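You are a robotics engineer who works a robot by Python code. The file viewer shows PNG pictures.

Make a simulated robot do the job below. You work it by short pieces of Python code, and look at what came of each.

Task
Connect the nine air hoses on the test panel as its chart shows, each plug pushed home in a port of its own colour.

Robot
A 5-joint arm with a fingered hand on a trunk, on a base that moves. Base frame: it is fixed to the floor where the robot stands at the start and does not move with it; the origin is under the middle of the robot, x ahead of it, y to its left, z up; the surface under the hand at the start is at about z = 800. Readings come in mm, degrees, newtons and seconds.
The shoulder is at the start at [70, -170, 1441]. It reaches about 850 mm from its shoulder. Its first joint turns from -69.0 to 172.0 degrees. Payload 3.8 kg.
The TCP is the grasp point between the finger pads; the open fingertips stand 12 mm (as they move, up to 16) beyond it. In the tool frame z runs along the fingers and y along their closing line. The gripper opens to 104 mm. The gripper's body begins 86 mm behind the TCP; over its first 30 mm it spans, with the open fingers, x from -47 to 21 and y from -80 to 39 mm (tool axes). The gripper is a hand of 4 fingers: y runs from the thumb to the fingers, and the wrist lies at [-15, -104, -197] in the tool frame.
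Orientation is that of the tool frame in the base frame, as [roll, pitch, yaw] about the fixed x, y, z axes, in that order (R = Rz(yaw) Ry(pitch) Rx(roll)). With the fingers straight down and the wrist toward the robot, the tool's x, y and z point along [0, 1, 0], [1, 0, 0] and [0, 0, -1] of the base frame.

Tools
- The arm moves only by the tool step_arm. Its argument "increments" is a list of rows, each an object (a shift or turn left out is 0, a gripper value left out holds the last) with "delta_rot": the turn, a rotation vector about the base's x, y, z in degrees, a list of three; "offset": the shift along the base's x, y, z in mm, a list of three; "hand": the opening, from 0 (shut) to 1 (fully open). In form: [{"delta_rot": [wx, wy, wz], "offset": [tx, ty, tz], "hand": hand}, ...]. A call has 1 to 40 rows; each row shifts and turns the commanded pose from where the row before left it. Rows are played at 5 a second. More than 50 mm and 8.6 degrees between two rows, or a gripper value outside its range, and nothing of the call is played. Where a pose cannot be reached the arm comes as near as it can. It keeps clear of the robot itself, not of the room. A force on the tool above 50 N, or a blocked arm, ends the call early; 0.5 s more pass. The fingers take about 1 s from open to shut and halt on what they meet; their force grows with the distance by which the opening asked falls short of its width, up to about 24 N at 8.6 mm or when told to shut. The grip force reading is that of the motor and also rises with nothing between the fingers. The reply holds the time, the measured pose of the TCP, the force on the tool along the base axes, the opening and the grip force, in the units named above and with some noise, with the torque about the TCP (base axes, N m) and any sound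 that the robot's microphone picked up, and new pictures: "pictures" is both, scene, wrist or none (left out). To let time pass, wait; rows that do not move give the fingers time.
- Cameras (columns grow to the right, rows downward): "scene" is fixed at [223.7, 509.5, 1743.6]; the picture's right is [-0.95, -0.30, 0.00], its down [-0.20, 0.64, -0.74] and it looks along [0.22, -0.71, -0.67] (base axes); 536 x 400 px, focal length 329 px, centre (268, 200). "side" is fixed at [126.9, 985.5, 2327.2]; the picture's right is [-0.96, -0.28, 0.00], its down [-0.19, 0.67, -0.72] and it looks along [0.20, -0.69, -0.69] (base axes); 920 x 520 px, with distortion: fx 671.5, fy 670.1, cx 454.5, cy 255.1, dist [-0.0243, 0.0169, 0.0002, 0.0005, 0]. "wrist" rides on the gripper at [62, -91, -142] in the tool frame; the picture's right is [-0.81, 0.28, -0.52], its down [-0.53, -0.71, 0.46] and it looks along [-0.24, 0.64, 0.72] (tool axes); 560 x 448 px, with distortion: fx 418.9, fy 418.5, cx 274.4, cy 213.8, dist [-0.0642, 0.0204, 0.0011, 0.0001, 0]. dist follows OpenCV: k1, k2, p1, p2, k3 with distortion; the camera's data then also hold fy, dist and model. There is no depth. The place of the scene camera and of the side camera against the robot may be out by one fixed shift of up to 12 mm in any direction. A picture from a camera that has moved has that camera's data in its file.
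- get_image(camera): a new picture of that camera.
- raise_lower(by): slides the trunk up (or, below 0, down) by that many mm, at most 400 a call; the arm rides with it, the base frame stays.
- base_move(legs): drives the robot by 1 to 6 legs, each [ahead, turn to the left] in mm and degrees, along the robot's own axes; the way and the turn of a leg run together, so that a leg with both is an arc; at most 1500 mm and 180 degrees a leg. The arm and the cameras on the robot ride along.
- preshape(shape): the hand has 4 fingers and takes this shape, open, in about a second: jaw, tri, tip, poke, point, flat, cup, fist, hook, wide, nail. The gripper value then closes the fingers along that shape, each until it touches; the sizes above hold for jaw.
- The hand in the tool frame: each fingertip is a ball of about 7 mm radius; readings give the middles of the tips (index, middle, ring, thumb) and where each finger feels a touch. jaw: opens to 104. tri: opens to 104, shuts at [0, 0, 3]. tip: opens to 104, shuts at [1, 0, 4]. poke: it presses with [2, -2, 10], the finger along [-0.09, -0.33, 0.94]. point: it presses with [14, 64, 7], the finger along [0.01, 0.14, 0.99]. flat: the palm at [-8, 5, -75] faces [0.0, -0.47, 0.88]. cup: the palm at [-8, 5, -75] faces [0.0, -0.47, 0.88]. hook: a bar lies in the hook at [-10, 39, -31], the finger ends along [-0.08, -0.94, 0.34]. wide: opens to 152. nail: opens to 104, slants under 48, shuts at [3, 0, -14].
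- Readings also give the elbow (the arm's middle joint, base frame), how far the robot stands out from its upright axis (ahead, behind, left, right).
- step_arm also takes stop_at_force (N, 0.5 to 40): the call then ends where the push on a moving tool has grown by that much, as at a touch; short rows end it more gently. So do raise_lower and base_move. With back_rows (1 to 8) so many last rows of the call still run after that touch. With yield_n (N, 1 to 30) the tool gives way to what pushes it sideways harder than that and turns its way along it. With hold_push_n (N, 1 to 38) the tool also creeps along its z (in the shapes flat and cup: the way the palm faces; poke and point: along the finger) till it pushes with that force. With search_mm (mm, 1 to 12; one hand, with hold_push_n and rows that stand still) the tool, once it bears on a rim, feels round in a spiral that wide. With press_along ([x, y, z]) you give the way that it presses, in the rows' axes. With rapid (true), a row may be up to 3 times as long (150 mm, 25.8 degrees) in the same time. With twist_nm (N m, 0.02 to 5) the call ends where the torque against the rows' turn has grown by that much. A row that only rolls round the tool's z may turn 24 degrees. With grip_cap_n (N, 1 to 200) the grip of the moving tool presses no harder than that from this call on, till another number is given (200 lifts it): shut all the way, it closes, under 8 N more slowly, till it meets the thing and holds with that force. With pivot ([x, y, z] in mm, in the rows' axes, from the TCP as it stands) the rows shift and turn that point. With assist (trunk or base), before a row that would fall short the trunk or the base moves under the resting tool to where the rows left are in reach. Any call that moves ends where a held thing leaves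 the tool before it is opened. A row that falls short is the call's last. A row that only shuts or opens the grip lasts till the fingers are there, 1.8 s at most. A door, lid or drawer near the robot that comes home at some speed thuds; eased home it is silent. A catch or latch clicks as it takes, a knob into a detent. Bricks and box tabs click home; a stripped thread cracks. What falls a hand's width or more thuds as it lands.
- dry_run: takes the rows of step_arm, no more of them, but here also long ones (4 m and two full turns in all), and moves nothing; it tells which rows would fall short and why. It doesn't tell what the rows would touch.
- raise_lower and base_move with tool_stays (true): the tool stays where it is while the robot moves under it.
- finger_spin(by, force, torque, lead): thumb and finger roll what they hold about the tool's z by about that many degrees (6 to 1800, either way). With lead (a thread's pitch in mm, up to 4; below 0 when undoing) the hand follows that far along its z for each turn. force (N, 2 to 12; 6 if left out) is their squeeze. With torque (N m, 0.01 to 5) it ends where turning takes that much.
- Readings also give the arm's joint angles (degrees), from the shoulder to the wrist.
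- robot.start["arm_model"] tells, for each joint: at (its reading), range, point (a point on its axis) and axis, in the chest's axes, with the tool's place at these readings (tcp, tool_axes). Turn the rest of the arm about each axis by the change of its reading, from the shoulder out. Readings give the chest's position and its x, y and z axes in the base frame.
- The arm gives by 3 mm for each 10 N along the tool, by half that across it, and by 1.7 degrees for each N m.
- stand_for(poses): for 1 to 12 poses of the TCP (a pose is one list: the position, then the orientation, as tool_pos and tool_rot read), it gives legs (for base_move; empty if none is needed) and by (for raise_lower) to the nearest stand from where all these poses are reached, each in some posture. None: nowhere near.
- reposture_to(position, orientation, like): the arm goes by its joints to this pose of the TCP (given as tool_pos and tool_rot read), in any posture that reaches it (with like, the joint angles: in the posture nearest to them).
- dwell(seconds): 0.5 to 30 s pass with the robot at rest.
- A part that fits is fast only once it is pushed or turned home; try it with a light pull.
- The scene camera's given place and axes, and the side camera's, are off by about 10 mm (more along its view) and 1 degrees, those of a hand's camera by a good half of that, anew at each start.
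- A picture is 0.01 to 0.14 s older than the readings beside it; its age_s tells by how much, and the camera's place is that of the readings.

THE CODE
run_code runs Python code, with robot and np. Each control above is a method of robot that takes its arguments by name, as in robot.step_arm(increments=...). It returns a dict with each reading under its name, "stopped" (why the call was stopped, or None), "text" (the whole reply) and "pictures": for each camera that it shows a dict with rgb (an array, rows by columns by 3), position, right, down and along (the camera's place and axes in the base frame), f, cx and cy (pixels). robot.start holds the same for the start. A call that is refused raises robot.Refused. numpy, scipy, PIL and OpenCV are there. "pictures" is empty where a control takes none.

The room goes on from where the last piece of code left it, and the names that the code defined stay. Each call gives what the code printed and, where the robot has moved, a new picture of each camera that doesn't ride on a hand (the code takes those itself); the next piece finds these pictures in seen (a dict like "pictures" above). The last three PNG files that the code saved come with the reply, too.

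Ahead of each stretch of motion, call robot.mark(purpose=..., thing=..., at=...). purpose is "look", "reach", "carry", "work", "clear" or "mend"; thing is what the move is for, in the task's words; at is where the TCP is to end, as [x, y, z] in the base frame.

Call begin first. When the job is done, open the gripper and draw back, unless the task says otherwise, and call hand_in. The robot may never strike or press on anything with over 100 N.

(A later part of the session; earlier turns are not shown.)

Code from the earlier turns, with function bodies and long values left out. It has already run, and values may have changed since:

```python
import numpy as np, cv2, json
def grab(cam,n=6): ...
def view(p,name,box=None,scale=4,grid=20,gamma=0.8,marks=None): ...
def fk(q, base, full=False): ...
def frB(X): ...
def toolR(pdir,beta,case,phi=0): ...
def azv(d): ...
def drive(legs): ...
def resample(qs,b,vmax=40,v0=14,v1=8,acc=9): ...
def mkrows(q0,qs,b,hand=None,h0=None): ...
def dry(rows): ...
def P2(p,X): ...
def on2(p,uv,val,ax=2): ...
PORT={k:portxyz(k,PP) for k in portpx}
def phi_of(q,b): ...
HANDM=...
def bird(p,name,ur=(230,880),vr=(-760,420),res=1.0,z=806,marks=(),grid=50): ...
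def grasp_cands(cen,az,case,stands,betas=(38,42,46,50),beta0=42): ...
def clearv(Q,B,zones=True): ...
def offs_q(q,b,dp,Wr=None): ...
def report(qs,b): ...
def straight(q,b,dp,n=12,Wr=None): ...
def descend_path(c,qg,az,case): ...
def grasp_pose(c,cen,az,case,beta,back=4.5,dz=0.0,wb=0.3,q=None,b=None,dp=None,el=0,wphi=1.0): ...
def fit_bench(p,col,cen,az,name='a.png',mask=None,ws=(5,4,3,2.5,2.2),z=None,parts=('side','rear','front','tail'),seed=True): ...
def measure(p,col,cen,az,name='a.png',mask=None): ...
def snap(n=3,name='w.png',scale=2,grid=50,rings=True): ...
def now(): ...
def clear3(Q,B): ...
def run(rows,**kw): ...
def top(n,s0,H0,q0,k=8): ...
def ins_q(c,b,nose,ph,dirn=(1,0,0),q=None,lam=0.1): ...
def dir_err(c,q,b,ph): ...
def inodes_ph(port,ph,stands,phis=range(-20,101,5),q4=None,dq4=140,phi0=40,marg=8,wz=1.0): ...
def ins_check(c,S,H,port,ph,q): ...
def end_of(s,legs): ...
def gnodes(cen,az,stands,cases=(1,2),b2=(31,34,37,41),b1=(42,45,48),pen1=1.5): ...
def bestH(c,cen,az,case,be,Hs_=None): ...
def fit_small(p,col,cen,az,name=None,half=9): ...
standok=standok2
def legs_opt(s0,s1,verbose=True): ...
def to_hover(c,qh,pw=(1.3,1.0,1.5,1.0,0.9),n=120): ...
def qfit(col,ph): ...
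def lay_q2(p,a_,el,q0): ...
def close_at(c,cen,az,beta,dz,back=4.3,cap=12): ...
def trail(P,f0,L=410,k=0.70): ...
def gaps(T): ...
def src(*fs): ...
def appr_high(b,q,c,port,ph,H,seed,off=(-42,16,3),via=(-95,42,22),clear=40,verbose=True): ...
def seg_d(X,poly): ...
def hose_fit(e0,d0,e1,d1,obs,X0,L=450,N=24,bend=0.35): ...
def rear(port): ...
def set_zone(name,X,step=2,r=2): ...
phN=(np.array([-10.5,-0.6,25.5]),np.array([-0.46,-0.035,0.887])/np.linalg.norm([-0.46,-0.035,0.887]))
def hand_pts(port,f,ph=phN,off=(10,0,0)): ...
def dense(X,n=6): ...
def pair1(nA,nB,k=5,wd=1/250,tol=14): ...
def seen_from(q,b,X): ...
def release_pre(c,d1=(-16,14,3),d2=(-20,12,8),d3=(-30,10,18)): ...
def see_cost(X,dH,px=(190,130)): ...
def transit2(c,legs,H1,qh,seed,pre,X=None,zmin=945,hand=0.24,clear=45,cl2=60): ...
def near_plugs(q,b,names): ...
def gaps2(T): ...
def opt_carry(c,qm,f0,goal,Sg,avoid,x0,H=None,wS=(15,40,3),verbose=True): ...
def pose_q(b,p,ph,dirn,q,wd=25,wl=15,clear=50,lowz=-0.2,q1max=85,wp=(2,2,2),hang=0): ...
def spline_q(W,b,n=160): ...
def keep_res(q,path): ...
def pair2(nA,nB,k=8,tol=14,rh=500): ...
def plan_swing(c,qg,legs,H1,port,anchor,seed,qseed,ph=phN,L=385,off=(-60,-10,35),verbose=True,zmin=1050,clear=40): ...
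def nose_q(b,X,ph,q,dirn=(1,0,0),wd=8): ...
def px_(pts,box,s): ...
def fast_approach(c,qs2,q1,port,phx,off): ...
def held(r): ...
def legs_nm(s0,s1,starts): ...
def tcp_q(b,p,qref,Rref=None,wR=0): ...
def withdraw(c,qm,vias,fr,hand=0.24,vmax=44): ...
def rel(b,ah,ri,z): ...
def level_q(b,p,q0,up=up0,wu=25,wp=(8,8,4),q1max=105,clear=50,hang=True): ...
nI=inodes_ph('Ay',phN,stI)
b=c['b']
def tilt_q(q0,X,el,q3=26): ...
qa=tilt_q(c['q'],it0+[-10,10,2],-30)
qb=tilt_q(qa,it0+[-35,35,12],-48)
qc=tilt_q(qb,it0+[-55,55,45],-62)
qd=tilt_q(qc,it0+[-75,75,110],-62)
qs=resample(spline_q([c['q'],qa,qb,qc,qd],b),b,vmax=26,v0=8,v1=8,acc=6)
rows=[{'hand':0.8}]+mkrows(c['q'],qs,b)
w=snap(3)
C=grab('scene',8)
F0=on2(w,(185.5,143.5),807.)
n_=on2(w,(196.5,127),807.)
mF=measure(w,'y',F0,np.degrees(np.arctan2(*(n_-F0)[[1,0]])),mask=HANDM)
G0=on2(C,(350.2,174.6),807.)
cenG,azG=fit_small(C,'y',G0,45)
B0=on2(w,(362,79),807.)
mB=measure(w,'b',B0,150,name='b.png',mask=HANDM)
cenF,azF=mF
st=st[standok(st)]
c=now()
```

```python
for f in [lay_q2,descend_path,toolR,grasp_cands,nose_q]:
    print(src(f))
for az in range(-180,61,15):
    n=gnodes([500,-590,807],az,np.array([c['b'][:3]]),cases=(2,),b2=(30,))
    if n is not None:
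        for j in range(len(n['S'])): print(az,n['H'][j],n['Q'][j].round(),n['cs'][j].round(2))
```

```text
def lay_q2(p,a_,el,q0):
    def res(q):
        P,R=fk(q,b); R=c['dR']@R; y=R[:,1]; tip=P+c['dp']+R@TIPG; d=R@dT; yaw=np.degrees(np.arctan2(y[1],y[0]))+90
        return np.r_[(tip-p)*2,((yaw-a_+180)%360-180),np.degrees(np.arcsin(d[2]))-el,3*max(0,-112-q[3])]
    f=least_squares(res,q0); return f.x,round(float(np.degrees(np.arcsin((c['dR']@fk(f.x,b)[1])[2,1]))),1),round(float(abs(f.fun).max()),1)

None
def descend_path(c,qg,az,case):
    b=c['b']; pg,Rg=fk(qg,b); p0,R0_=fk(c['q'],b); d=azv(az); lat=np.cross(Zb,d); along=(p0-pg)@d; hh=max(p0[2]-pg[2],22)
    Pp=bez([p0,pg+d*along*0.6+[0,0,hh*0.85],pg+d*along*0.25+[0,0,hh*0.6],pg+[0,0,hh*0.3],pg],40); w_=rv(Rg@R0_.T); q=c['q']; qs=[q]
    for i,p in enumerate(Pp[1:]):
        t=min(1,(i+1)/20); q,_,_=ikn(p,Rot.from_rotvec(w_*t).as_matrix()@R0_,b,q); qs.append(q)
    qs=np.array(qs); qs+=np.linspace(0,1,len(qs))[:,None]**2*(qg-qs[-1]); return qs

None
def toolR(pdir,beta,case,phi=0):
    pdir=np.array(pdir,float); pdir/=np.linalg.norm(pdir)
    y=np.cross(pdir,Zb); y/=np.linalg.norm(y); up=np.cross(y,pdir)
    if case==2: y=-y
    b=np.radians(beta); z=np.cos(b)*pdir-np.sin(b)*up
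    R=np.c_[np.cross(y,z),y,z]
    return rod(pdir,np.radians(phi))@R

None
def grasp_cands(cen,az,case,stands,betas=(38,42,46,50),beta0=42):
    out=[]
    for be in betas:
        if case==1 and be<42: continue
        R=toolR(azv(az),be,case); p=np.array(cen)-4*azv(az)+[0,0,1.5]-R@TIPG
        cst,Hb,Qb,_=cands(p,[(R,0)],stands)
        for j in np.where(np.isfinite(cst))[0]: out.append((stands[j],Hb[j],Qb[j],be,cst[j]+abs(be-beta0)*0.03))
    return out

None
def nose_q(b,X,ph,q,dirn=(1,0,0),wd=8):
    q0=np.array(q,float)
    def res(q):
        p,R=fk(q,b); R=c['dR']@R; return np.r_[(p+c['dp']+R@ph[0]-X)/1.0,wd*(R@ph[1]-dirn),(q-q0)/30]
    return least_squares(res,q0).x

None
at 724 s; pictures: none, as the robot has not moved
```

```python
stG=st[(st[:,1]>-540)&(st[:,2]<=100)]
NG={}
for az in(45,30,15,0,-20,-45):
    n=gnodes([500,-590,807],az,stG,cases=(2,),b2=(30,)); NG[az]=n
    print('az',az,None if n is None else len(n['S']))
    if n is not None:
        top(n,c['b'][:3],c['b'][3],c['q'],k=2); pair2(n,nI,k=2)
```

```text
az 45 36
32 13.28 case 2 [  40. -300.   55.] 1276.0 [-57.  49.  35.  95. -43.] x 30 cs 7.58 cl 13.0 117.0 null [ 0.07 -0.13 -0.18  0.64  0.22  0.73] legs [  -8.  100. -224.  -24.]
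34 14.59 case 2 [  40. -240.   45.] 1228.0 [-57.  59.  35. 100. -40.] x 30 cs 9.32 cl 14.0 114.0 null [ 0.09 -0.16 -0.17  0.68  0.2   0.7 ] legs [ 119.   50. -260.   16.]
4.3 [ 100. -420.   65.] 1364.0 [-57.  34.  50.  76. -51.] 30 3.2 leg 45.0 -5.0 swing 1.0 | [ 120. -380.   60.] 1284.0 [-36.  65. 116. -58. -22.] 40 0.5 [-0.06 -0.07 -0.04  0.42 -0.89  0.19]
4.56 [ 100. -400.   65.] 1356.0 [-57.  34.  47.  80. -51.] 30 3.5 leg 45.0 -5.0 swing 1.0 | [ 120. -360.   60.] 1300.0 [-36.  62. 114. -59. -28.] 45 0.6 [-0.06 -0.04 -0.05  0.3  -0.94  0.14]
az 30 316
206 13.14 case 2 [ 120. -160.   30.] 1244.0 [-57.  61.  42.  93. -39.] x 30 cs 8.46 cl 13.0 126.0 null [ 0.06 -0.15 -0.19  0.68  0.05  0.73] legs [ 134.   42. -159.    9.]
207 13.35 case 2 [  60. -200.   35.] 1260.0 [-52.  59.  41.  88. -35.] x 30 cs 8.48 cl 14.0 125.0 null [ 0.08 -0.14 -0.19  0.63  0.09  0.77] legs [ 135.   42. -231.   14.]
3.54 [ 180. -380.   55.] 1388.0 [-57.  27.  56.  70. -55.] 30 2.0 leg 0.0 -15.0 swing 131.0 | [ 180. -380.   40.] 1388.0 [-15.  19. 101. -34. -73.] 25 0.6 [ 0.06 -0.02  0.01  0.26  0.66  0.7 ]
3.63 [ 180. -380.   55.] 1388.0 [-57.  27.  56.  70. -55.] 30 2.0 leg 28.0 -20.0 swing 146.0 | [ 200. -360.   35.] 1372.0 [-15.  14. 106. -42. -84.] 30 0.5 [ 0.05 -0.04  0.01  0.39  0.58  0.72]
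az 15 758
305 10.1 case 2 [ 240. -140.   25.] 1300.0 [-58.  48.  43.  87. -44.] x 30 cs 5.91 cl 14.0 135.0 null [-0.   -0.12 -0.2   0.62 -0.09  0.78] legs [114.  -8.   5.  54.]
366 10.32 case 2 [ 240. -120.   20.] 1284.0 [-57.  53.  45.  87. -42.] x 30 cs 6.57 cl 15.0 133.0 null [ 0.01 -0.13 -0.2   0.63 -0.11  0.77] legs [101.   8.  11.  32.]
2.46 [ 200. -380.   45.] 1428.0 [-50.  22.  57.  61. -55.] 30 1.4 leg 0.0 -5.0 swing 44.0 | [ 200. -380.   40.] 1404.0 [-18.  17.  99. -26. -70.] 20 0.7 [ 0.05 -0.01  0.    0.22  0.62  0.75]
2.63 [ 200. -380.   40.] 1388.0 [-57.  28.  74.  52. -54.] 30 1.9 leg 0.0 0.0 swing 0.0 | [ 200. -380.   40.] 1404.0 [-18.  17.  99. -26. -70.] 20 0.7 [ 0.05 -0.01  0.    0.22  0.62  0.75]
az 0 1197
446 8.66 case 2 [ 260. -140.   15.] 1340.0 [-53.  46.  54.  72. -42.] x 30 cs 5.02 cl 13.0 135.0 null [ 0.01 -0.07 -0.21  0.5  -0.11  0.86] legs [135.   0.   1.  36.]
457 8.87 case 2 [ 240. -140.   15.] 1340.0 [-51.  47.  54.  70. -40.] x 30 cs 5.11 cl 14.0 134.0 null [ 0.02 -0.08 -0.22  0.49 -0.09  0.87] legs [112.  -8.   6.  44.]
1.27 [ 220. -380.   35.] 1460.0 [-43.  17.  57.  54. -57.] 30 0.6 leg 0.0 0.0 swing 0.0 | [ 220. -380.   35.] 1412.0 [-16.   9.  99. -30. -85.] 25 0.4 [ 0.04 -0.03  0.01  0.41  0.49  0.77]
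1.46 [ 160. -380.   35.] 1460.0 [-39.  21.  57.  49. -53.] 30 1.0 leg 0.0 0.0 swing 0.0 | [ 160. -380.   35.] 1476.0 [ -3.  10.  74. -21. -89.] 30 0.4 [ 0.04 -0.04  0.01  0.45  0.49  0.74]
az -20 1452
468 6.63 case 2 [ 260. -140.    5.] 1388.0 [-43.  40.  61.  52. -40.] x 30 cs 3.46 cl 15.0 124.0 null [ 0.05 -0.04 -0.2   0.36  0.03  0.93] legs [135.   0.   2.  26.]
480 6.82 case 2 [ 260. -140.   10.] 1412.0 [-39.  36.  49.  60. -41.] x 30 cs 3.55 cl 14.0 125.0 null [ 0.03 -0.06 -0.19  0.38 -0.02  0.92] legs [135.   0.   1.  31.]
0.88 [ 200. -320.   15.] 1436.0 [-40.  21.  74.  34. -54.] 30 0.5 leg 0.0 0.0 swing 0.0 | [ 200. -320.   15.] 1436.0 [  -3.   -5.   85.  -35. -120.] 40 0.3 [ 0.01 -0.07 -0.01  0.68  0.11  0.73]
0.93 [ 140. -400.   20.] 1476.0 [-29.  12.  65.  31. -59.] 30 0.2 leg 44.0 -5.0 swing 1.0 | [ 180. -380.   15.] 1476.0 [   6.   -9.   65.  -23. -119.] 35 0.4 [ 0.01 -0.06 -0.01  0.67  0.06  0.74]
az -45 869
241 3.45 case 2 [ 180. -100.   -5.] 1396.0 [-25.  34.  70.  22. -37.] x 30 cs 1.05 cl 15.0 104.0 null [ 0.09 -0.04 -0.1   0.38  0.38  0.84] legs [ 5.  8. 43.  7.]
240 3.48 case 2 [ 160. -100.   -5.] 1372.0 [-26.  37.  76.  16. -35.] x 30 cs 1.05 cl 14.0 104.0 null [ 0.1  -0.03 -0.1   0.37  0.46  0.81] legs [27.  8.  2.  8.]
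0.99 [ 200. -280.   -5.] 1444.0 [-28.  11.  76.  19. -60.] 30 0.2 leg -40.0 5.0 swing 4.0 | [ 160. -280.    0.] 1436.0 [   9.  -13.   69.  -34. -138.] 45 0.6 [ 0.   -0.07 -0.02  0.71 -0.14  0.69]
1.02 [ 180. -280.   -5.] 1420.0 [-29.  12.  83.  12. -60.] 30 0.2 leg -40.0 5.0 swing 4.0 | [ 140. -280.    0.] 1436.0 [  13.  -12.   64.  -33. -137.] 45 0.5 [ 0.   -0.07 -0.01  0.71 -0.12  0.69]
at 724 s; pictures: none, as the robot has not moved
```

```python
Xt=np.array([505,-632,807.])
stS=np.array([(u,v,ps) for u in range(100,261,20) for v in range(-440,-299,20) for ps in range(0,46,5)],float); stS=stS[standok(stS)]
nIS=inodes_ph('Ay',phN,stS)
def best_by_stand(n):
    d={}
    for j in range(len(n['S'])):
        k=tuple(n['S'][j]); 
        if k not in d or n['cs'][j]<n['cs'][d[k]]: d[k]=j
    return d
dI=best_by_stand(nIS); Ns={az:gnodes(Xt,az,stS,cases=(2,),b2=(30,)) for az in(-20,-10,0,10)}; Ds={az:best_by_stand(n) for az,n in Ns.items()}
out=[]
for k in dI:
    if all(k in Ds[az] for az in Ds):
        out.append((nIS['cs'][dI[k]]+np.mean([Ns[az]['cs'][Ds[az][k]] for az in Ds]),k))
for t,k in sorted(out)[:14]:
    j=dI[k]; print(round(t,2),k,'ins',nIS['H'][j],nIS['Q'][j].round(),nIS['x'][j],'| pick H',[Ns[az]['H'][Ds[az][k]] for az in Ds],Ns[0]['Q'][Ds[0][k]].round())
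```

```text
3.99 (np.float64(180.0), np.float64(-320.0), np.float64(15.0)) ins 1380.0 [  -1.   -5.   94.  -47. -120.] 40 | pick H [np.float64(1444.0), np.float64(1380.0), np.float64(1340.0), np.float64(1308.0)] [-52.  45.  86.  39. -43.]
4.06 (np.float64(120.0), np.float64(-300.0), np.float64(20.0)) ins 1348.0 [   6.    5.   93.  -54. -113.] 45 | pick H [np.float64(1468.0), np.float64(1396.0), np.float64(1356.0), np.float64(1316.0)] [-46.  45.  75.  43. -38.]
4.1 (np.float64(140.0), np.float64(-300.0), np.float64(20.0)) ins 1268.0 [   5.    5.  110.  -70. -113.] 45 | pick H [np.float64(1476.0), np.float64(1404.0), np.float64(1356.0), np.float64(1324.0)] [-48.  45.  76.  44. -39.]
4.14 (np.float64(100.0), np.float64(-300.0), np.float64(20.0)) ins 1436.0 [  11.    4.   68.  -34. -114.] 45 | pick H [np.float64(1452.0), np.float64(1388.0), np.float64(1348.0), np.float64(1308.0)] [-45.  47.  76.  42. -36.]
4.39 (np.float64(160.0), np.float64(-320.0), np.float64(15.0)) ins 1316.0 [   3.   -5.  103.  -59. -120.] 40 | pick H [np.float64(1436.0), np.float64(1372.0), np.float64(1332.0), np.float64(1300.0)] [-51.  47.  88.  37. -41.]
5.06 (np.float64(140.0), np.float64(-320.0), np.float64(15.0)) ins 1244.0 [   9.   -4.  110.  -73. -119.] 40 | pick H [np.float64(1428.0), np.float64(1364.0), np.float64(1324.0), np.float64(1292.0)] [-50.  49.  89.  35. -38.]
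5.5 (np.float64(180.0), np.float64(-300.0), np.float64(10.0)) ins 1268.0 [   3.  -10.  112.  -69. -127.] 40 | pick H [np.float64(1396.0), np.float64(1348.0), np.float64(1308.0), np.float64(1284.0)] [-54.  53.  92.  37. -39.]
6.22 (np.float64(160.0), np.float64(-300.0), np.float64(10.0)) ins 1236.0 [   8.   -9.  113.  -75. -125.] 40 | pick H [np.float64(1380.0), np.float64(1340.0), np.float64(1308.0), np.float64(1276.0)] [-51.  53.  91.  35. -38.]
at 724 s; pictures: none, as the robot has not moved
```

```python
def ins_best(S,port,ph,seed,Hs_=range(1300,1483,12),c=None):
    out=[]; q=np.array(seed,float)
    for H in Hs_:
        b1=np.r_[S,H]; q1,e=ins_q(c,b1,PORT[port]+[5,0,0],ph,q=q); de=dir_err(c,q1,b1,ph); out.append((H,q1,e,de,phi_of(q1,b1),clearv(q1,b1)[0][0]))
    return out
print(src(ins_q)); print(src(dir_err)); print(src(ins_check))
for S in [(160,-380,28),(180,-380,25),(140,-400,25),(180,-360,22),(200,-380,25),(160,-400,30)]:
    cc=dict(c); cc['q']=np.array([-42,22,62,50,-54.]); cc['b']=np.r_[S,1420]
    print(S,standok(np.array([S],float)))
    for az in(-20,-10,0,10):
        t,H,i,q=bestH(cc,Xt,az,2,30.3); print('   ',az,round(t,1),H,i,q)
```

```text
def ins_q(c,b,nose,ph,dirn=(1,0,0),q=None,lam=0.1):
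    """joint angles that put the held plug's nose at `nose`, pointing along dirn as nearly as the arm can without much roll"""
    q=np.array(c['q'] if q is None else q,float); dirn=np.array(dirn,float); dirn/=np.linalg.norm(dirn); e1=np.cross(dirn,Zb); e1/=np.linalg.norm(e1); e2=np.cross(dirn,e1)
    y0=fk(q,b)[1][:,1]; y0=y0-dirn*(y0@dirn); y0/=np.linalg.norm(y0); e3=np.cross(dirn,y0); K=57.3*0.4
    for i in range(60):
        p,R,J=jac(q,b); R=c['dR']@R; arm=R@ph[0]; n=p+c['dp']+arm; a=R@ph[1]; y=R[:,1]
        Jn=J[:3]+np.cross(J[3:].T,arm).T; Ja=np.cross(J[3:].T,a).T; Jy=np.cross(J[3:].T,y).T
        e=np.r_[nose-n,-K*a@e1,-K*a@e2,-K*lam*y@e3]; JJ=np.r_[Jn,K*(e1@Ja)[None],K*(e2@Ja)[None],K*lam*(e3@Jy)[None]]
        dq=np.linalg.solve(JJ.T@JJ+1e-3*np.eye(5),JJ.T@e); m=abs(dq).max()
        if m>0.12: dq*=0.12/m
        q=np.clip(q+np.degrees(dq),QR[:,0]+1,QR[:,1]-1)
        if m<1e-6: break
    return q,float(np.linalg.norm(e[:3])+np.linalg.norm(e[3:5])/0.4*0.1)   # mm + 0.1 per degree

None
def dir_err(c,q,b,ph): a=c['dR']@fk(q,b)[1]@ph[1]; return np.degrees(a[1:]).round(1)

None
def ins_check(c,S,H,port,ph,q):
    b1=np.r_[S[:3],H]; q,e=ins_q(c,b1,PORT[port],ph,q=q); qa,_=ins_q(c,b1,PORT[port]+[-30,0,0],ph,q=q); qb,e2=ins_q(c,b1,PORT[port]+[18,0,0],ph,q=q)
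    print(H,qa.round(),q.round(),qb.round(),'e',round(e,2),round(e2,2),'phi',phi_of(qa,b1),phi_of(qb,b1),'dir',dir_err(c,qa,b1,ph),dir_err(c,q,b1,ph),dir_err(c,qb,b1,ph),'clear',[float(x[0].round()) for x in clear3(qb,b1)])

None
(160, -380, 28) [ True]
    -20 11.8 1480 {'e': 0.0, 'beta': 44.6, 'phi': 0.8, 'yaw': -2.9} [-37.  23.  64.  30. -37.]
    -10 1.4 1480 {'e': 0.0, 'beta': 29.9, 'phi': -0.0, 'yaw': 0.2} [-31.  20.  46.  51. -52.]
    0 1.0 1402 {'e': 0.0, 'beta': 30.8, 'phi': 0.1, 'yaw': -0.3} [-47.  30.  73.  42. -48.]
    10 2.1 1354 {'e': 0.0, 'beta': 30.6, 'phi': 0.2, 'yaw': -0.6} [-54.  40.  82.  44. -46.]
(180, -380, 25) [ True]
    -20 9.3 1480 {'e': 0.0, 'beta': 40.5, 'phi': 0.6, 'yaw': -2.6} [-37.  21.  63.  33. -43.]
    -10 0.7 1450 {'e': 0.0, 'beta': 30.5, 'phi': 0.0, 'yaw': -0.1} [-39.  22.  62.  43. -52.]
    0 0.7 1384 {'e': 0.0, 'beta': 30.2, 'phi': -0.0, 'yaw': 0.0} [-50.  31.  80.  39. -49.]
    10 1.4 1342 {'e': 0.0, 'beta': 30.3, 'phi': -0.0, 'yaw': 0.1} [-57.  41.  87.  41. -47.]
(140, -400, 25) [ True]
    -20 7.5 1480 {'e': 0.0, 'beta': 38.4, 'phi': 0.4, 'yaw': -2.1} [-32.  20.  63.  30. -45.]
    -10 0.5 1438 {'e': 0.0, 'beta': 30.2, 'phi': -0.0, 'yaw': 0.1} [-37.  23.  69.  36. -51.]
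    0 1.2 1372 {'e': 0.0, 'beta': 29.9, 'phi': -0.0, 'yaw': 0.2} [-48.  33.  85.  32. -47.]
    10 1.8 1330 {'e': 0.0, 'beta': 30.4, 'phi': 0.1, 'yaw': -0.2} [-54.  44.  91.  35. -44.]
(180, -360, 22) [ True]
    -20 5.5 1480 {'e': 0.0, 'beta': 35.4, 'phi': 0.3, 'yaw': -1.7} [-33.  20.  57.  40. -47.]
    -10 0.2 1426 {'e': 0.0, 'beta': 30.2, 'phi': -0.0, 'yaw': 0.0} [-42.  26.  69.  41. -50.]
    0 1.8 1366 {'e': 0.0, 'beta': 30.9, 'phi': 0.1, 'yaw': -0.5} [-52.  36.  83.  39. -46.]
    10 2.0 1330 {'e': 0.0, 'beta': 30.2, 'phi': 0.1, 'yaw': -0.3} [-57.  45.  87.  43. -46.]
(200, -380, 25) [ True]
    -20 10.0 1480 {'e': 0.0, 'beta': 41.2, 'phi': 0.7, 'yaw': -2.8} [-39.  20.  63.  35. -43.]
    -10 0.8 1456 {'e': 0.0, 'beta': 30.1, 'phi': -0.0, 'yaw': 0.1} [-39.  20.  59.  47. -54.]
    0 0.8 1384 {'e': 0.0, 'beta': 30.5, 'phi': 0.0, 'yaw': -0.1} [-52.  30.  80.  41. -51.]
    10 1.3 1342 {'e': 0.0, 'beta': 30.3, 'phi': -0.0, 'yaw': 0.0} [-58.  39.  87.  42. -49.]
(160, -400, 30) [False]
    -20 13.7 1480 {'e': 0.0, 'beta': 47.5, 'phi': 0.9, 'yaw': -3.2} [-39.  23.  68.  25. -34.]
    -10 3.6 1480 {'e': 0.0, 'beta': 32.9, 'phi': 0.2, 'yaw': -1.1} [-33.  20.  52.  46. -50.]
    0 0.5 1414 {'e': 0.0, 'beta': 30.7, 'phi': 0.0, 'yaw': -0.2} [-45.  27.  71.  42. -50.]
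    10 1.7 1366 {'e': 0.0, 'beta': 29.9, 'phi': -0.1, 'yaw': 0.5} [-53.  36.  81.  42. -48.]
at 724 s; pictures: none, as the robot has not moved
```

```python
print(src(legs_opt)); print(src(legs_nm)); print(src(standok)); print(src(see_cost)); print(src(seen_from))
S1=(180,-378,22)
for H in (1400,1430,1459,1480): ins_check(c,S1,H,'Ay',phN,[-3,0,80,-30,-110])
for H in(1400,1430,1459):
  for case,seed in((1,[-20,30,70,-60,-60]),(1,[-20,30,70,-30,20]),(2,[-20,30,70,-60,120]),(2,[-20,30,70,-30,-150])):
    b=np.r_[S1,H]; q,i=grasp_pose(c,cenG,azG,case,80,back=1,dz=0.5,wb=0.1,q=np.array(seed,float),b=b); print(H,case,q.round(),i,[float(x[0].round()) for x in clear3(q,b)])
```

```text
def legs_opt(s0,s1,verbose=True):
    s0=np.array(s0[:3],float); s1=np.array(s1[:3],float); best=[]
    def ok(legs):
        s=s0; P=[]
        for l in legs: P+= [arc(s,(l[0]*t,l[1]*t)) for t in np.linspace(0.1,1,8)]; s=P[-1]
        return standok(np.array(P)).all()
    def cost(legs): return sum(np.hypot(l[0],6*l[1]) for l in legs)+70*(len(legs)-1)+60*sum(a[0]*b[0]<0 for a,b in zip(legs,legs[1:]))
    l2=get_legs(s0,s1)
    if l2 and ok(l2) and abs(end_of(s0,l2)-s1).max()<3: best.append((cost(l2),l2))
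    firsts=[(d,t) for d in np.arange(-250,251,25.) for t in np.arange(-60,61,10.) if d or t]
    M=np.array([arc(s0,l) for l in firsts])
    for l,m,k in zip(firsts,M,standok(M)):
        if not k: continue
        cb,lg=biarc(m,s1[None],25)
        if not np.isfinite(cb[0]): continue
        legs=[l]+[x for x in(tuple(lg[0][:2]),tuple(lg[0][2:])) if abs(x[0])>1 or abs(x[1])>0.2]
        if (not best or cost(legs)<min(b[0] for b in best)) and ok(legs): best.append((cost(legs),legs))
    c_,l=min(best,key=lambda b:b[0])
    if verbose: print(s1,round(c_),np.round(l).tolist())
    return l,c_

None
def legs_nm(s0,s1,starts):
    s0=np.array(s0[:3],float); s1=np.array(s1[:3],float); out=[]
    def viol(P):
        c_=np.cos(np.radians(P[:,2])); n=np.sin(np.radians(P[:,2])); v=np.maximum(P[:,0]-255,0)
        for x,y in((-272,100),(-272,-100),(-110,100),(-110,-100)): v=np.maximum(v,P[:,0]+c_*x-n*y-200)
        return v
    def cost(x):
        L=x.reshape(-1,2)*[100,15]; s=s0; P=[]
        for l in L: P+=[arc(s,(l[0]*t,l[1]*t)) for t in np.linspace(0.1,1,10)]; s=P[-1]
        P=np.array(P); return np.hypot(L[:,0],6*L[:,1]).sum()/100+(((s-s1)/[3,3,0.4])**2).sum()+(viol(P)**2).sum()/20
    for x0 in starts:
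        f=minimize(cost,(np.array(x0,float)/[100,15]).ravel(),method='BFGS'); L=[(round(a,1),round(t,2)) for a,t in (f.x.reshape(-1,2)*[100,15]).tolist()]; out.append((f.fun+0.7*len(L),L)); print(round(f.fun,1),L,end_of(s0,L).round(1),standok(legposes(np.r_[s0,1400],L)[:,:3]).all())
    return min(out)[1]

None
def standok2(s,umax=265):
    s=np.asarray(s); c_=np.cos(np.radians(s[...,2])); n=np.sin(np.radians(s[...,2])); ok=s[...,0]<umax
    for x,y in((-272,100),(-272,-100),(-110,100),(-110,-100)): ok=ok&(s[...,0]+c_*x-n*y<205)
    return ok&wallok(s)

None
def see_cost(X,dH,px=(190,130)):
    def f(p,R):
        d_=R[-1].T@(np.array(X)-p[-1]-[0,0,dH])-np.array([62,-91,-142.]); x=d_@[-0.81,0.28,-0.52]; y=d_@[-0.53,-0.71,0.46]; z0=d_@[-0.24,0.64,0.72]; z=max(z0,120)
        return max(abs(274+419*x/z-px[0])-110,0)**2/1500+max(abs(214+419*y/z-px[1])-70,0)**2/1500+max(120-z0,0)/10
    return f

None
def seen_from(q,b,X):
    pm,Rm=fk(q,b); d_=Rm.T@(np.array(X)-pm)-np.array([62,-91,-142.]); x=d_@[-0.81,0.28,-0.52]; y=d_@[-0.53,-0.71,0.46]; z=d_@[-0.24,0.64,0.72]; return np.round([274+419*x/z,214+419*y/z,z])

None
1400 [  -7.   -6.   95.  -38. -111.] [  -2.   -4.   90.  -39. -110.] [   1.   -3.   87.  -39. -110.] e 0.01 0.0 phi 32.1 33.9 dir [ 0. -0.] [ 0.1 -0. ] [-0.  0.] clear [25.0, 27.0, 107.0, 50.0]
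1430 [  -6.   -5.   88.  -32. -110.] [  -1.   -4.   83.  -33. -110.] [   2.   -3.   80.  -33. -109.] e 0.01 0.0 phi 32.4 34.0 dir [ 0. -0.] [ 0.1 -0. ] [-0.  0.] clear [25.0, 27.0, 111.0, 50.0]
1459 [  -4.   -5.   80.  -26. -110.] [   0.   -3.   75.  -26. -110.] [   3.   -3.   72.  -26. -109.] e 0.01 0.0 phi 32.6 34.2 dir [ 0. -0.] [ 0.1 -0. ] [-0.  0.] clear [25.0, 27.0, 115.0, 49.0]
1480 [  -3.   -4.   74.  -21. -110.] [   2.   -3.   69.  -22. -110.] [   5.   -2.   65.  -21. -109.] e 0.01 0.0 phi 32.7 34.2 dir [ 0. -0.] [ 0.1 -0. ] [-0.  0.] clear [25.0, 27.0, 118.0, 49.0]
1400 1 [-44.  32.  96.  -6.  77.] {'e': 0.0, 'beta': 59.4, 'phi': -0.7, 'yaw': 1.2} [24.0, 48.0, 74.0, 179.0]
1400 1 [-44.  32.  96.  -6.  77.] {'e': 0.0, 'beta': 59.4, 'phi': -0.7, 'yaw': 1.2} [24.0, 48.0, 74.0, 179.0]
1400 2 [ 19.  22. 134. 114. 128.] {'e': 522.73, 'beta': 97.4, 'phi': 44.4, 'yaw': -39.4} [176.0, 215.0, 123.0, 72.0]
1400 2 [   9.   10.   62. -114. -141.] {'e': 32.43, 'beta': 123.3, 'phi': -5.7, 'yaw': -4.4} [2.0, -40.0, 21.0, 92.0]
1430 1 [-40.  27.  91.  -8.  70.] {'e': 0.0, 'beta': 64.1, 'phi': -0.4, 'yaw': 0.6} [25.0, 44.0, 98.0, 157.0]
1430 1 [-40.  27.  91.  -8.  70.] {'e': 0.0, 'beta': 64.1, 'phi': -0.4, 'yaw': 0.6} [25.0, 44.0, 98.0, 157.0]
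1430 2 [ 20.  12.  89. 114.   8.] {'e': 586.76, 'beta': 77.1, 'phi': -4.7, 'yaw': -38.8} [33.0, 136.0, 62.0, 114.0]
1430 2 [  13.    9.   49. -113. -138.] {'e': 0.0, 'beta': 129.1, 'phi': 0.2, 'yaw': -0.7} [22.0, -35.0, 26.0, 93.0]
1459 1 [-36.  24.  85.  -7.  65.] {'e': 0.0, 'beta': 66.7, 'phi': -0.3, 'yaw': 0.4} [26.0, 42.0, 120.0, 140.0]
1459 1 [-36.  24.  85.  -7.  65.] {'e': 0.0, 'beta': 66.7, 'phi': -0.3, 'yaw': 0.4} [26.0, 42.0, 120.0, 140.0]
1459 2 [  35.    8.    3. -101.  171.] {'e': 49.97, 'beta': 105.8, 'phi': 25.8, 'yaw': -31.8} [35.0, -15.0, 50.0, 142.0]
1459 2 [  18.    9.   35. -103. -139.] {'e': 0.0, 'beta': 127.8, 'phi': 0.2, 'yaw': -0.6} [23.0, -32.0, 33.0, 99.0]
at 724 s; pictures: none, as the robot has not moved
```

```python
for H in(1400,1440,1480):
    b=np.r_[S1,H]; qg,i=grasp_pose(c,cenG,azG,1,80,back=1,dz=0.5,wb=0.1,q=np.array([-40,27,91,-8,70.]),b=b); print(H,qg.round(),i)
    Rg=c['dR']@fk(qg,b)[1]; dT=Rg.T@azv(azG); q=qg
    for t in(0.25,0.5,0.75,0.9,1.0):
        p=cenG+(Xt-cenG)*t+[0,0,4]; q,ph_,e=lay_q2(p,azG+(-15-azG)*t,0,q); print('    ',round(azG+(-15-azG)*t),q.round(),ph_,e,[float(x[0].round()) for x in clear3(q,b)])
```

```text
1400 [-44.  32.  96.  -6.  77.] {'e': 0.0, 'beta': 59.4, 'phi': -0.7, 'yaw': 1.2}
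     54 [-45.  33. 103. -25. 103.] -15.8 0.0 [20.0, 69.0, 68.0, 185.0]
     31 [-46.  33. 105. -35. 126.] -25.5 0.0 [15.0, 90.0, 68.0, 183.0]
     8 [-47.  32. 106. -39. 150.] -34.3 0.0 [10.0, 108.0, 70.0, 178.0]
     -6 [-48.  31. 106. -39. 165.] -40.8 0.0 [6.0, 112.0, 71.0, 176.0]
     -15 [-49.  31. 104. -34. 176.] -47.5 0.0 [1.0, 117.0, 69.0, 176.0]
1440 [-39.  26.  89.  -8.  68.] {'e': 0.0, 'beta': 65.1, 'phi': -0.3, 'yaw': 0.5}
     54 [-39.  27.  96. -28.  92.] -14.0 0.0 [22.0, 64.0, 101.0, 155.0]
     31 [-40.  27.  98. -38. 115.] -22.3 0.0 [18.0, 87.0, 101.0, 155.0]
     8 [-40.  26.  99. -44. 138.] -28.7 0.0 [14.0, 103.0, 102.0, 152.0]
     -6 [-40.  26.  99. -47. 151.] -32.3 0.0 [12.0, 106.0, 104.0, 149.0]
     -15 [-41.  25.  99. -48. 161.] -34.8 0.0 [10.0, 108.0, 106.0, 147.0]
1480 [-34.  22.  80.  -6.  61.] {'e': 0.0, 'beta': 68.1, 'phi': -0.2, 'yaw': 0.3}
     54 [-34.  23.  86. -26.  85.] -13.8 0.0 [23.0, 60.0, 129.0, 136.0]
     31 [-34.  23.  88. -36. 108.] -21.6 0.0 [19.0, 85.0, 128.0, 137.0]
     8 [-35.  23.  89. -42. 131.] -27.2 0.0 [15.0, 99.0, 128.0, 135.0]
     -6 [-35.  22.  89. -45. 145.] -30.1 0.0 [14.0, 103.0, 130.0, 133.0]
     -15 [-35.  22.  90. -47. 154.] -32.0 0.0 [12.0, 106.0, 131.0, 132.0]
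at 724 s; pictures: none, as the robot has not moved
```

```python
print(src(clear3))
for H in(1400,1459):
  for case,seed in((2,[40,17,35,-95,-162]),(2,[0,30,70,-60,-160]),(1,[-20,30,70,0,20]),(1,[-20,30,60,40,-20])):
    b=np.r_[c['b'][:3],H]; qg,i=grasp_pose(c,cenG,azG,case,80,back=1,dz=0.5,wb=0.1,q=np.array(seed,float),b=b); print(H,case,qg.round(),i,[float(x[0].round()) for x in clear3(qg,b)])
    if i['e']<0.5:
        Rg=c['dR']@fk(qg,b)[1]; dT=Rg.T@azv(azG); q=qg
        for t in(0.33,0.66,1.0):
            p=cenG+(Xt-cenG)*t+[0,0,4]; q,ph_,e=lay_q2(p,azG+(-15-azG)*t+(180 if case==2 else 0),0,q); print('    ',round(azG+(-15-azG)*t),q.round(),ph_,e,[float(x[0].round()) for x in clear3(q,b)])
```

```text
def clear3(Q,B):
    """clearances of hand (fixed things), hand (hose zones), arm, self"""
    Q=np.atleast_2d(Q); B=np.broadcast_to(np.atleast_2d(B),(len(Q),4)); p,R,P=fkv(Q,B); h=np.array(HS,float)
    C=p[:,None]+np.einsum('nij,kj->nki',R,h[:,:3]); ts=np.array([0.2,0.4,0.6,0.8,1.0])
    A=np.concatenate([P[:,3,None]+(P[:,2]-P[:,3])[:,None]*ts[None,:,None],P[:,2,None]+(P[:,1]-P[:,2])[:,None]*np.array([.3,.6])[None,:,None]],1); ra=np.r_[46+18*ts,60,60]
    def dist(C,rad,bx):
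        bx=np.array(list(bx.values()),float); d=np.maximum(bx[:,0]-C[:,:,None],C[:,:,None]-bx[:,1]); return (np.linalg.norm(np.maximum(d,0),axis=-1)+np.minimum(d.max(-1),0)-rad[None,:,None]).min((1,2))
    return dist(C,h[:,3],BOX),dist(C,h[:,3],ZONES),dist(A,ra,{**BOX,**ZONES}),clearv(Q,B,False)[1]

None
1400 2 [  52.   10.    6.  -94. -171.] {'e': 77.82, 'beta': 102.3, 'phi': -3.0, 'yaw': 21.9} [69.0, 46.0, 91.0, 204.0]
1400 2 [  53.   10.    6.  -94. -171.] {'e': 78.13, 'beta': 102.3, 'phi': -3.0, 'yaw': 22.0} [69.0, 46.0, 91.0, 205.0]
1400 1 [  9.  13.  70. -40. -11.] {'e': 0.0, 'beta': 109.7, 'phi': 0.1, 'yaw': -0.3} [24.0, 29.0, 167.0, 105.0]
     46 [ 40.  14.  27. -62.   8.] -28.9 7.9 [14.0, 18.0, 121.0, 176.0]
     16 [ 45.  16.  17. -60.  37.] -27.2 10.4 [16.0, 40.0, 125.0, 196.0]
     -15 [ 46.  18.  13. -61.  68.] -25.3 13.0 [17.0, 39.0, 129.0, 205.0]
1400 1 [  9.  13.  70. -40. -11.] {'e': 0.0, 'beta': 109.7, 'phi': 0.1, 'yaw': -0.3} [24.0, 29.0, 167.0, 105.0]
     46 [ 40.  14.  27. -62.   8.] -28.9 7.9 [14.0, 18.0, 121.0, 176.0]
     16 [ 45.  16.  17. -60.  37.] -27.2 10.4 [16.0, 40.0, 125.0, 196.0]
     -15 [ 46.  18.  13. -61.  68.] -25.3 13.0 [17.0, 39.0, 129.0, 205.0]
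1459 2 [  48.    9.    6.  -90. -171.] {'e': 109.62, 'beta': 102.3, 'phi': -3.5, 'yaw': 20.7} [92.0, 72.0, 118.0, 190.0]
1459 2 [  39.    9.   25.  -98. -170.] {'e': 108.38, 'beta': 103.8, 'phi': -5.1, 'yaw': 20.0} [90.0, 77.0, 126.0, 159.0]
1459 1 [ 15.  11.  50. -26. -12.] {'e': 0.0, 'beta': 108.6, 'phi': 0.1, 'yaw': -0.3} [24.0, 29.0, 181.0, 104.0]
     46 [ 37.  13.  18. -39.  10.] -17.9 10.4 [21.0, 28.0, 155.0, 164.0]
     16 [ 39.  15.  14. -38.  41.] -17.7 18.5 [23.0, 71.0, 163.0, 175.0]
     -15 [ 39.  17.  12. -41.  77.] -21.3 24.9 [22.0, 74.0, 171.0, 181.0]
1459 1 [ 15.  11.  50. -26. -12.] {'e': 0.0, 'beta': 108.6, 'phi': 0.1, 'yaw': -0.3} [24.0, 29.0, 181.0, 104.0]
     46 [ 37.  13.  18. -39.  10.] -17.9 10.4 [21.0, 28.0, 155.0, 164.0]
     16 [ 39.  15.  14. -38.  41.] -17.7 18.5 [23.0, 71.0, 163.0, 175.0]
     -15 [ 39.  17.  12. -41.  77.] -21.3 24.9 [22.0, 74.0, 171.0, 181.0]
at 724 s; pictures: none, as the robot has not moved
```

```python
l,_=legs_opt(c['b'],S1)
L=legs_nm(c['b'],S1,[l,[(-250,90),(200,-47)],[(200,-60),(100,100)],[(-100,90),(-200,0),(50,-47)],[(100,-60),(200,30),(0,73)],[(-150,80),(-150,-20),(150,-17)]])
print(L)
```

```text
[ 180. -378.   22.] 1525 [[-125.0, -60.0], [370.0, 8.0], [48.0, 95.0]]
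13.3 [(-145.2, -55.41), (375.3, -0.06), (64.8, 98.25)] [ 180.1 -378.    22. ] True
3870.2 [(-8.4, 123.09), (-249.4, -74.65)] [  29.  -306.8   27.7] False
4343.1 [(31.8, -79.17), (221.5, 116.77)] [ 285.3 -240.3   16.8] False
14.7 [(-32.5, 106.48), (-423.7, -4.1), (199.8, -59.59)] [ 179.9 -378.    22. ] False
13.3 [(-145.2, -55.41), (375.3, -0.06), (64.8, 98.25)] [ 180.1 -378.    22. ] True
14.7 [(-32.5, 106.48), (-423.7, -4.1), (199.8, -59.59)] [ 179.9 -378.    22. ] False
[(-145.2, -55.41), (375.3, -0.06), (64.8, 98.25)]
at 724 s; pictures: none, as the robot has not moved
```

```python
legs=L; b1=np.r_[end_of(c['b'][:3],legs),c['b'][3]]
qg,i=grasp_pose(c,cenG,azG,1,80,back=1,dz=0.5,wb=0.1,q=np.array([-36,24,85,-7,65.]),b=b1); qh=offs_q(qg,b1,[0,0,45]); print(qg.round(),qh.round(),i)
pre=straight(c['q'],c['b'],(-15,15,15))
for seed in([-54,32,130,-104,22],[-50,40,125,-30,50],[-55,50,120,10,50]):
    rows,qm=transit2(c,legs,c['b'][3],qh,seed,pre,X=cenG); print(len(rows))
```

```text
[-36.  24.  85.  -7.  65.] [-42.  30.  97. -14.  71.] {'e': 0.0, 'beta': 66.7, 'phi': -0.3, 'yaw': 0.4}
mid [-39.  16. 132. -86.  20.] clear 122.0 83.0 hand [ 203. -376.  945.] [-104. -409.  945.] [ 425. -538.  945.] seen [301. 201. 340.]
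rows 28 env [ 83  86  92 102 116 127 137 134 129 125 121 117 114 111 109 108 107 106 107 108 110 112 115 120 124 128 130 132] self 83.0
  path [[482, -658, 957], [457, -634, 971], [412, -597, 951], [366, -553, 935], [319, -503, 928], [269, -449, 932], [217, -393, 941]] [ 203. -376.  945.]
every row is in reach
29
mid [-58.  27. 132. -53.  51.] clear 74.0 91.0 hand [ 180. -363.  945.] [-106. -383.  945.] [ 399. -544.  945.] seen [303. 203. 355.]
rows 32 env [ 83  86  91 101 114 125 135 130 124 119 114 110 105 101  98  95  93  91  90  90  91  92  94  97 101 106 113 121 128 134 137 139] self 91.0
  path [[482, -658, 957], [459, -637, 970], [423, -614, 946], [383, -581, 926], [340, -541, 914], [296, -494, 913], [244, -438, 924], [193, -379, 939]] [ 180. -363.  945.]
every row is in reach
33
mid [-58.  31. 124. -30.  90.] clear 60.0 120.0 hand [ 226. -373.  943.] [ -89. -427.  943.] [ 440. -520.  943.] seen [344. 230. 332.]
rows 37 env [ 83  86  92 101 112 121 129 131 126 121 116 111 106 102  98  93  90  87  84  82  80  80  80  81  83  85  88  91  94  97 101 105 110 115 118 121 122] self 117.0
  path [[482, -658, 957], [456, -635, 964], [425, -611, 937], [391, -577, 915], [356, -534, 903], [315, -481, 909], [262, -417, 925], [228, -375, 942]] [ 226. -373.  943.]
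every row is in reach
38
at 724 s; pictures: scene, side
```

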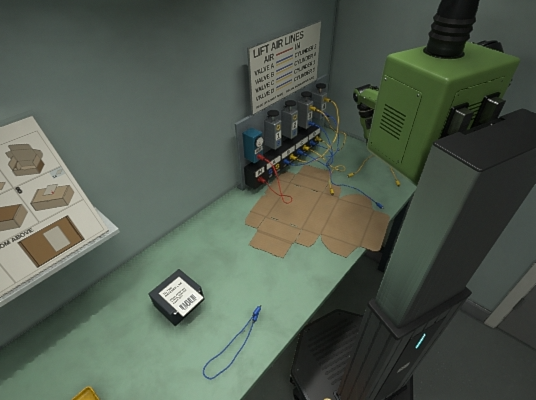

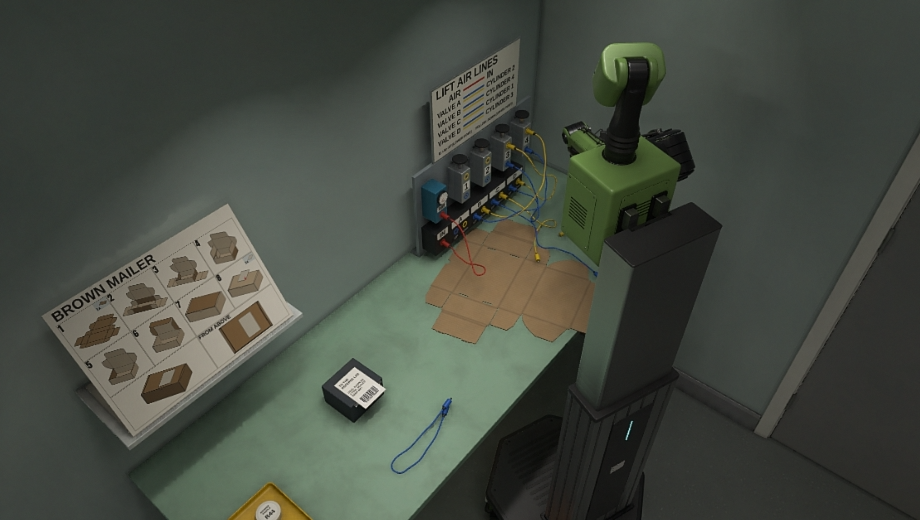

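```python
rows,qm=transit2(c,legs,c['b'][3],qh,[-50,40,125,-30,50],pre,X=cenG,hand=None)
for k,row in enumerate(rows): row['hand']=float(0.8+(0.26-0.8)*min(1,(k+1)/12))
robot.mark(purpose='reach',thing='yellow plug of the hose for valve A (to turn it toward the panel)',at=list(frB(cenG)))
r=run(rows)
if r['stopped'] is None: r=drive(legs)
w0=snap(4); c=now()
print(P2(w0,cenG),P2(w0,cenF))
```

```text
mid [-58.  27. 132. -53.  51.] clear 74.0 91.0 hand [ 180. -363.  945.] [-106. -383.  945.] [ 399. -544.  945.] seen [303. 203. 355.]
rows 32 env [ 83  86  91 101 114 125 135 130 124 119 114 110 105 101  98  95  93  91  90  90  91  92  94  97 101 106 113 121 128 134 137 139] self 91.0
  path [[482, -658, 957], [459, -637, 970], [423, -614, 946], [383, -581, 926], [340, -541, 914], [296, -494, 913], [244, -438, 924], [193, -379, 939]] [ 180. -363.  945.]
every row is in reach
t 730.7 stopped: None | p [ 181.5 -364.7  943.6] q [-57.8  26.7 132.1 -52.2  50.3] b [ 132.3  -91.8  -20.8 1458.9] | F [ 0.6 -0.2  0.5] w 25.6 g 0.0 | fk err [ 0.1 -2.1  0.5] [ 0.   0.1 -0. ]
    {"joints allow a turn about the tool's z of": [0.0, 0.0]}
t 744.8 stopped: None | p [ 399.1 -542.6  944.1] q [-57.7  26.6 132.1 -52.6  50.1] b [ 180.9 -376.5   21.7 1459.7] | F [-0.2 -0.5  0.8] w 25.6 g 0.0 | fk err [-0.6  1.   0.5] [ 0.1 -0.1 -0. ]
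rings ['Dy'] [-0.01  0.08 -0.06  0.01  0.01  0.01] max res 0.0
[295.368 200.501] [298.496 463.27 ]
at 745 s; pictures: scene, side, w.png
```

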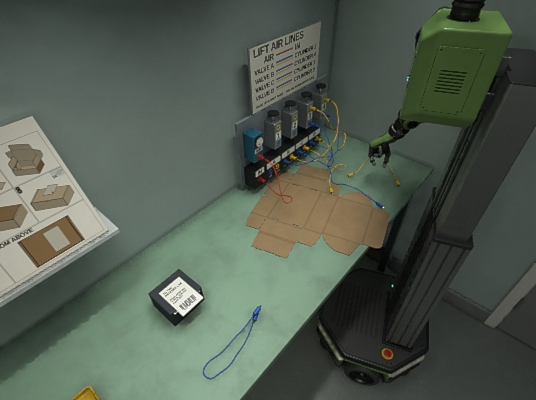

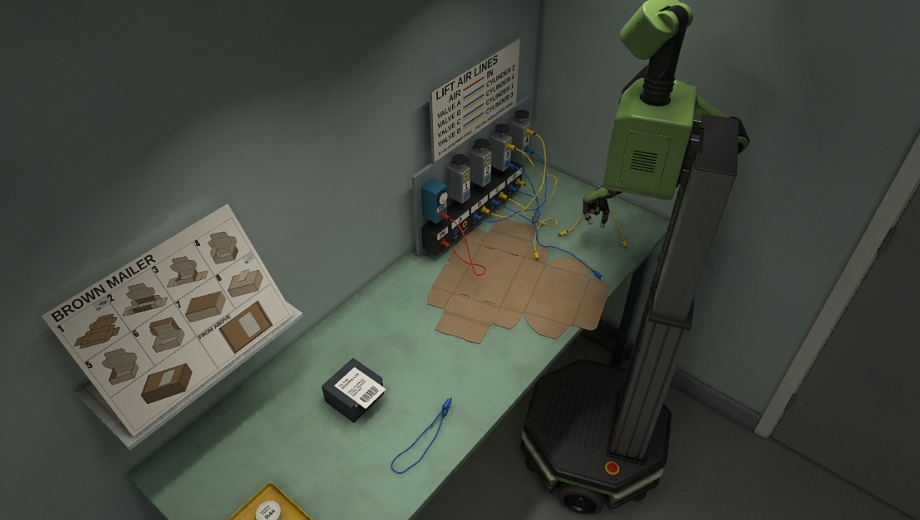

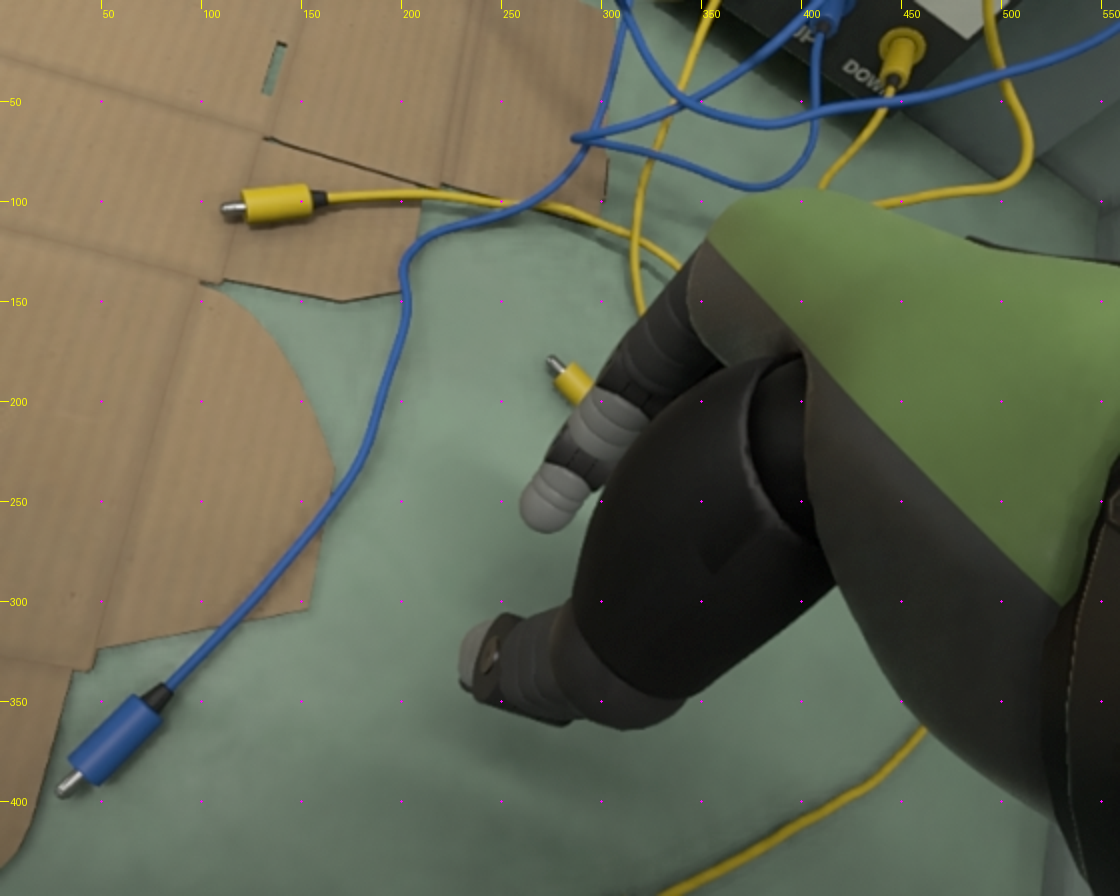

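```python
mY1=fit_bench(w0,'y',np.array(on2(w0,(138,101),809.5)),135,name='b.png',mask=HANDM); print(mY1)
nose=on2(w0,(274,179),807.); print('nose',nose,cenG+22*azv(azG))
S=grab('side',6); cenG2,azG2=fit_small(S,'y',cenG,azG)
cenG=(cenG+cenG2)/2; azG=(azG+azG2)/2
qg,i=grasp_pose(c,cenG,azG,1,80,back=1,dz=0.5,wb=0.1,q=np.array([-36,24,85,-7,65.])); qh=offs_q(qg,c['b'],[0,0,38]); print(qg.round(),qh.round(),i,seen_from(qh,c['b'],cenG))
qs=resample(to_hover(c,qh,pw=(1,1,1,1,1)),c['b'],vmax=40,v0=10,v1=6); report(qs,c['b']); print(clear3(qs,c['b'])[1].round())
```

```text
bench fit [ 529.4 -418.8  133.7   -0.3] n 69 rms 0.58 {'front': -0.66, 'tside': 0.14, 'tend': -0.32, 'side': 0.01, 'rear': -0.05}
(array([ 529.375, -418.773,  809.5  ]), np.float64(133.68723014994282))
nose [ 531.127 -549.299  807.   ] [ 528.096 -553.199  807.   ]
small fit [ 523.  -572.6   74.1] 6.098
[-36.  24.  84.  -6.  66.] [-41.  29.  95. -12.  71.] {'e': 0.0, 'beta': 65.4, 'phi': -0.3, 'yaw': 0.5} [259. 334. 207.]
rows 9 env [78 80 81 67 50 38 31 27 25] self 100.0
  path [[406, -544, 937], [417, -546, 926], [434, -549, 910], [456, -554, 891], [480, -561, 873], [499, -567, 861], [512, -573, 854], [520, -576, 850], [524, -578, 848]] [ 524. -578.  848.]
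[153. 140. 120.  96.  73.  55.  45.  41.  39.]
at 745 s; pictures: b.png
```

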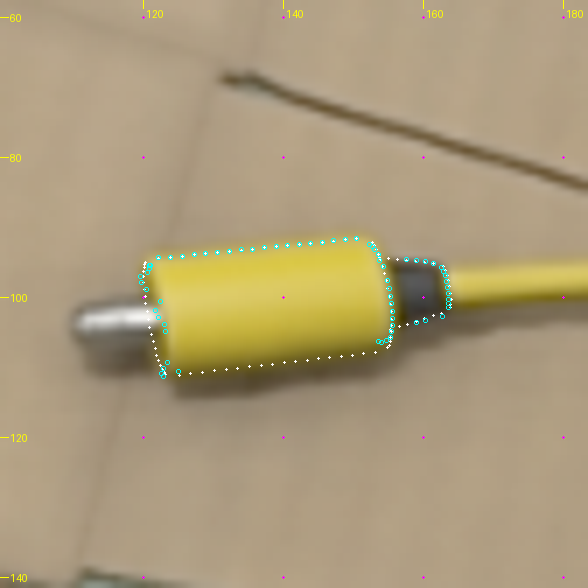

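```python
cenY1,azY1=mY1
qh=offs_q(qg,c['b'],azv(azG)*-24+[0,0,32]); print(seen_from(qh,c['b'],cenG))
qs=resample(to_hover(c,qh,pw=(1,1,1,1,1)),c['b'],vmax=40,v0=10,v1=6); report(qs,c['b'])
r=run(mkrows(c['q'],qs,c['b'],0.24)); w=snap(4); c=now()
m=measure(w,'y',cenG,azG,mask=HANDM); print(m)
```

```text
[214. 313. 204.]
rows 9 env [78 78 79 62 44 32 24 20 19] self 101.0
  path [[406, -545, 937], [417, -548, 924], [433, -553, 906], [455, -562, 886], [477, -573, 867], [495, -584, 855], [507, -593, 848], [514, -598, 844], [517, -601, 842]] [ 517. -601.  842.]
t 746.9 stopped: None | p [ 516.1 -601.7  841.8] q [-42.3  30.8  91.4  -7.8  73. ] b [ 181.  -376.6   21.7 1459.7] | F [-0.6  0.1  0.2] w 24.0 g 0.1 | fk err [-1.3 -0.9 -1.5] [-0. -0. -0.]
    {"joints allow a turn about the tool's z of": [0.0, 0.0]}
bench fit [ 524.  -570.3   71.7   -0.1] n 63 rms 0.32 {'side': 0.02, 'tside': -0.18, 'front': -0.09, 'rear': -0.46}
(array([ 524.04 , -570.285,  807.   ]), np.float64(71.7293902143141))
at 747 s; pictures: scene, side, w.png, a.png
```

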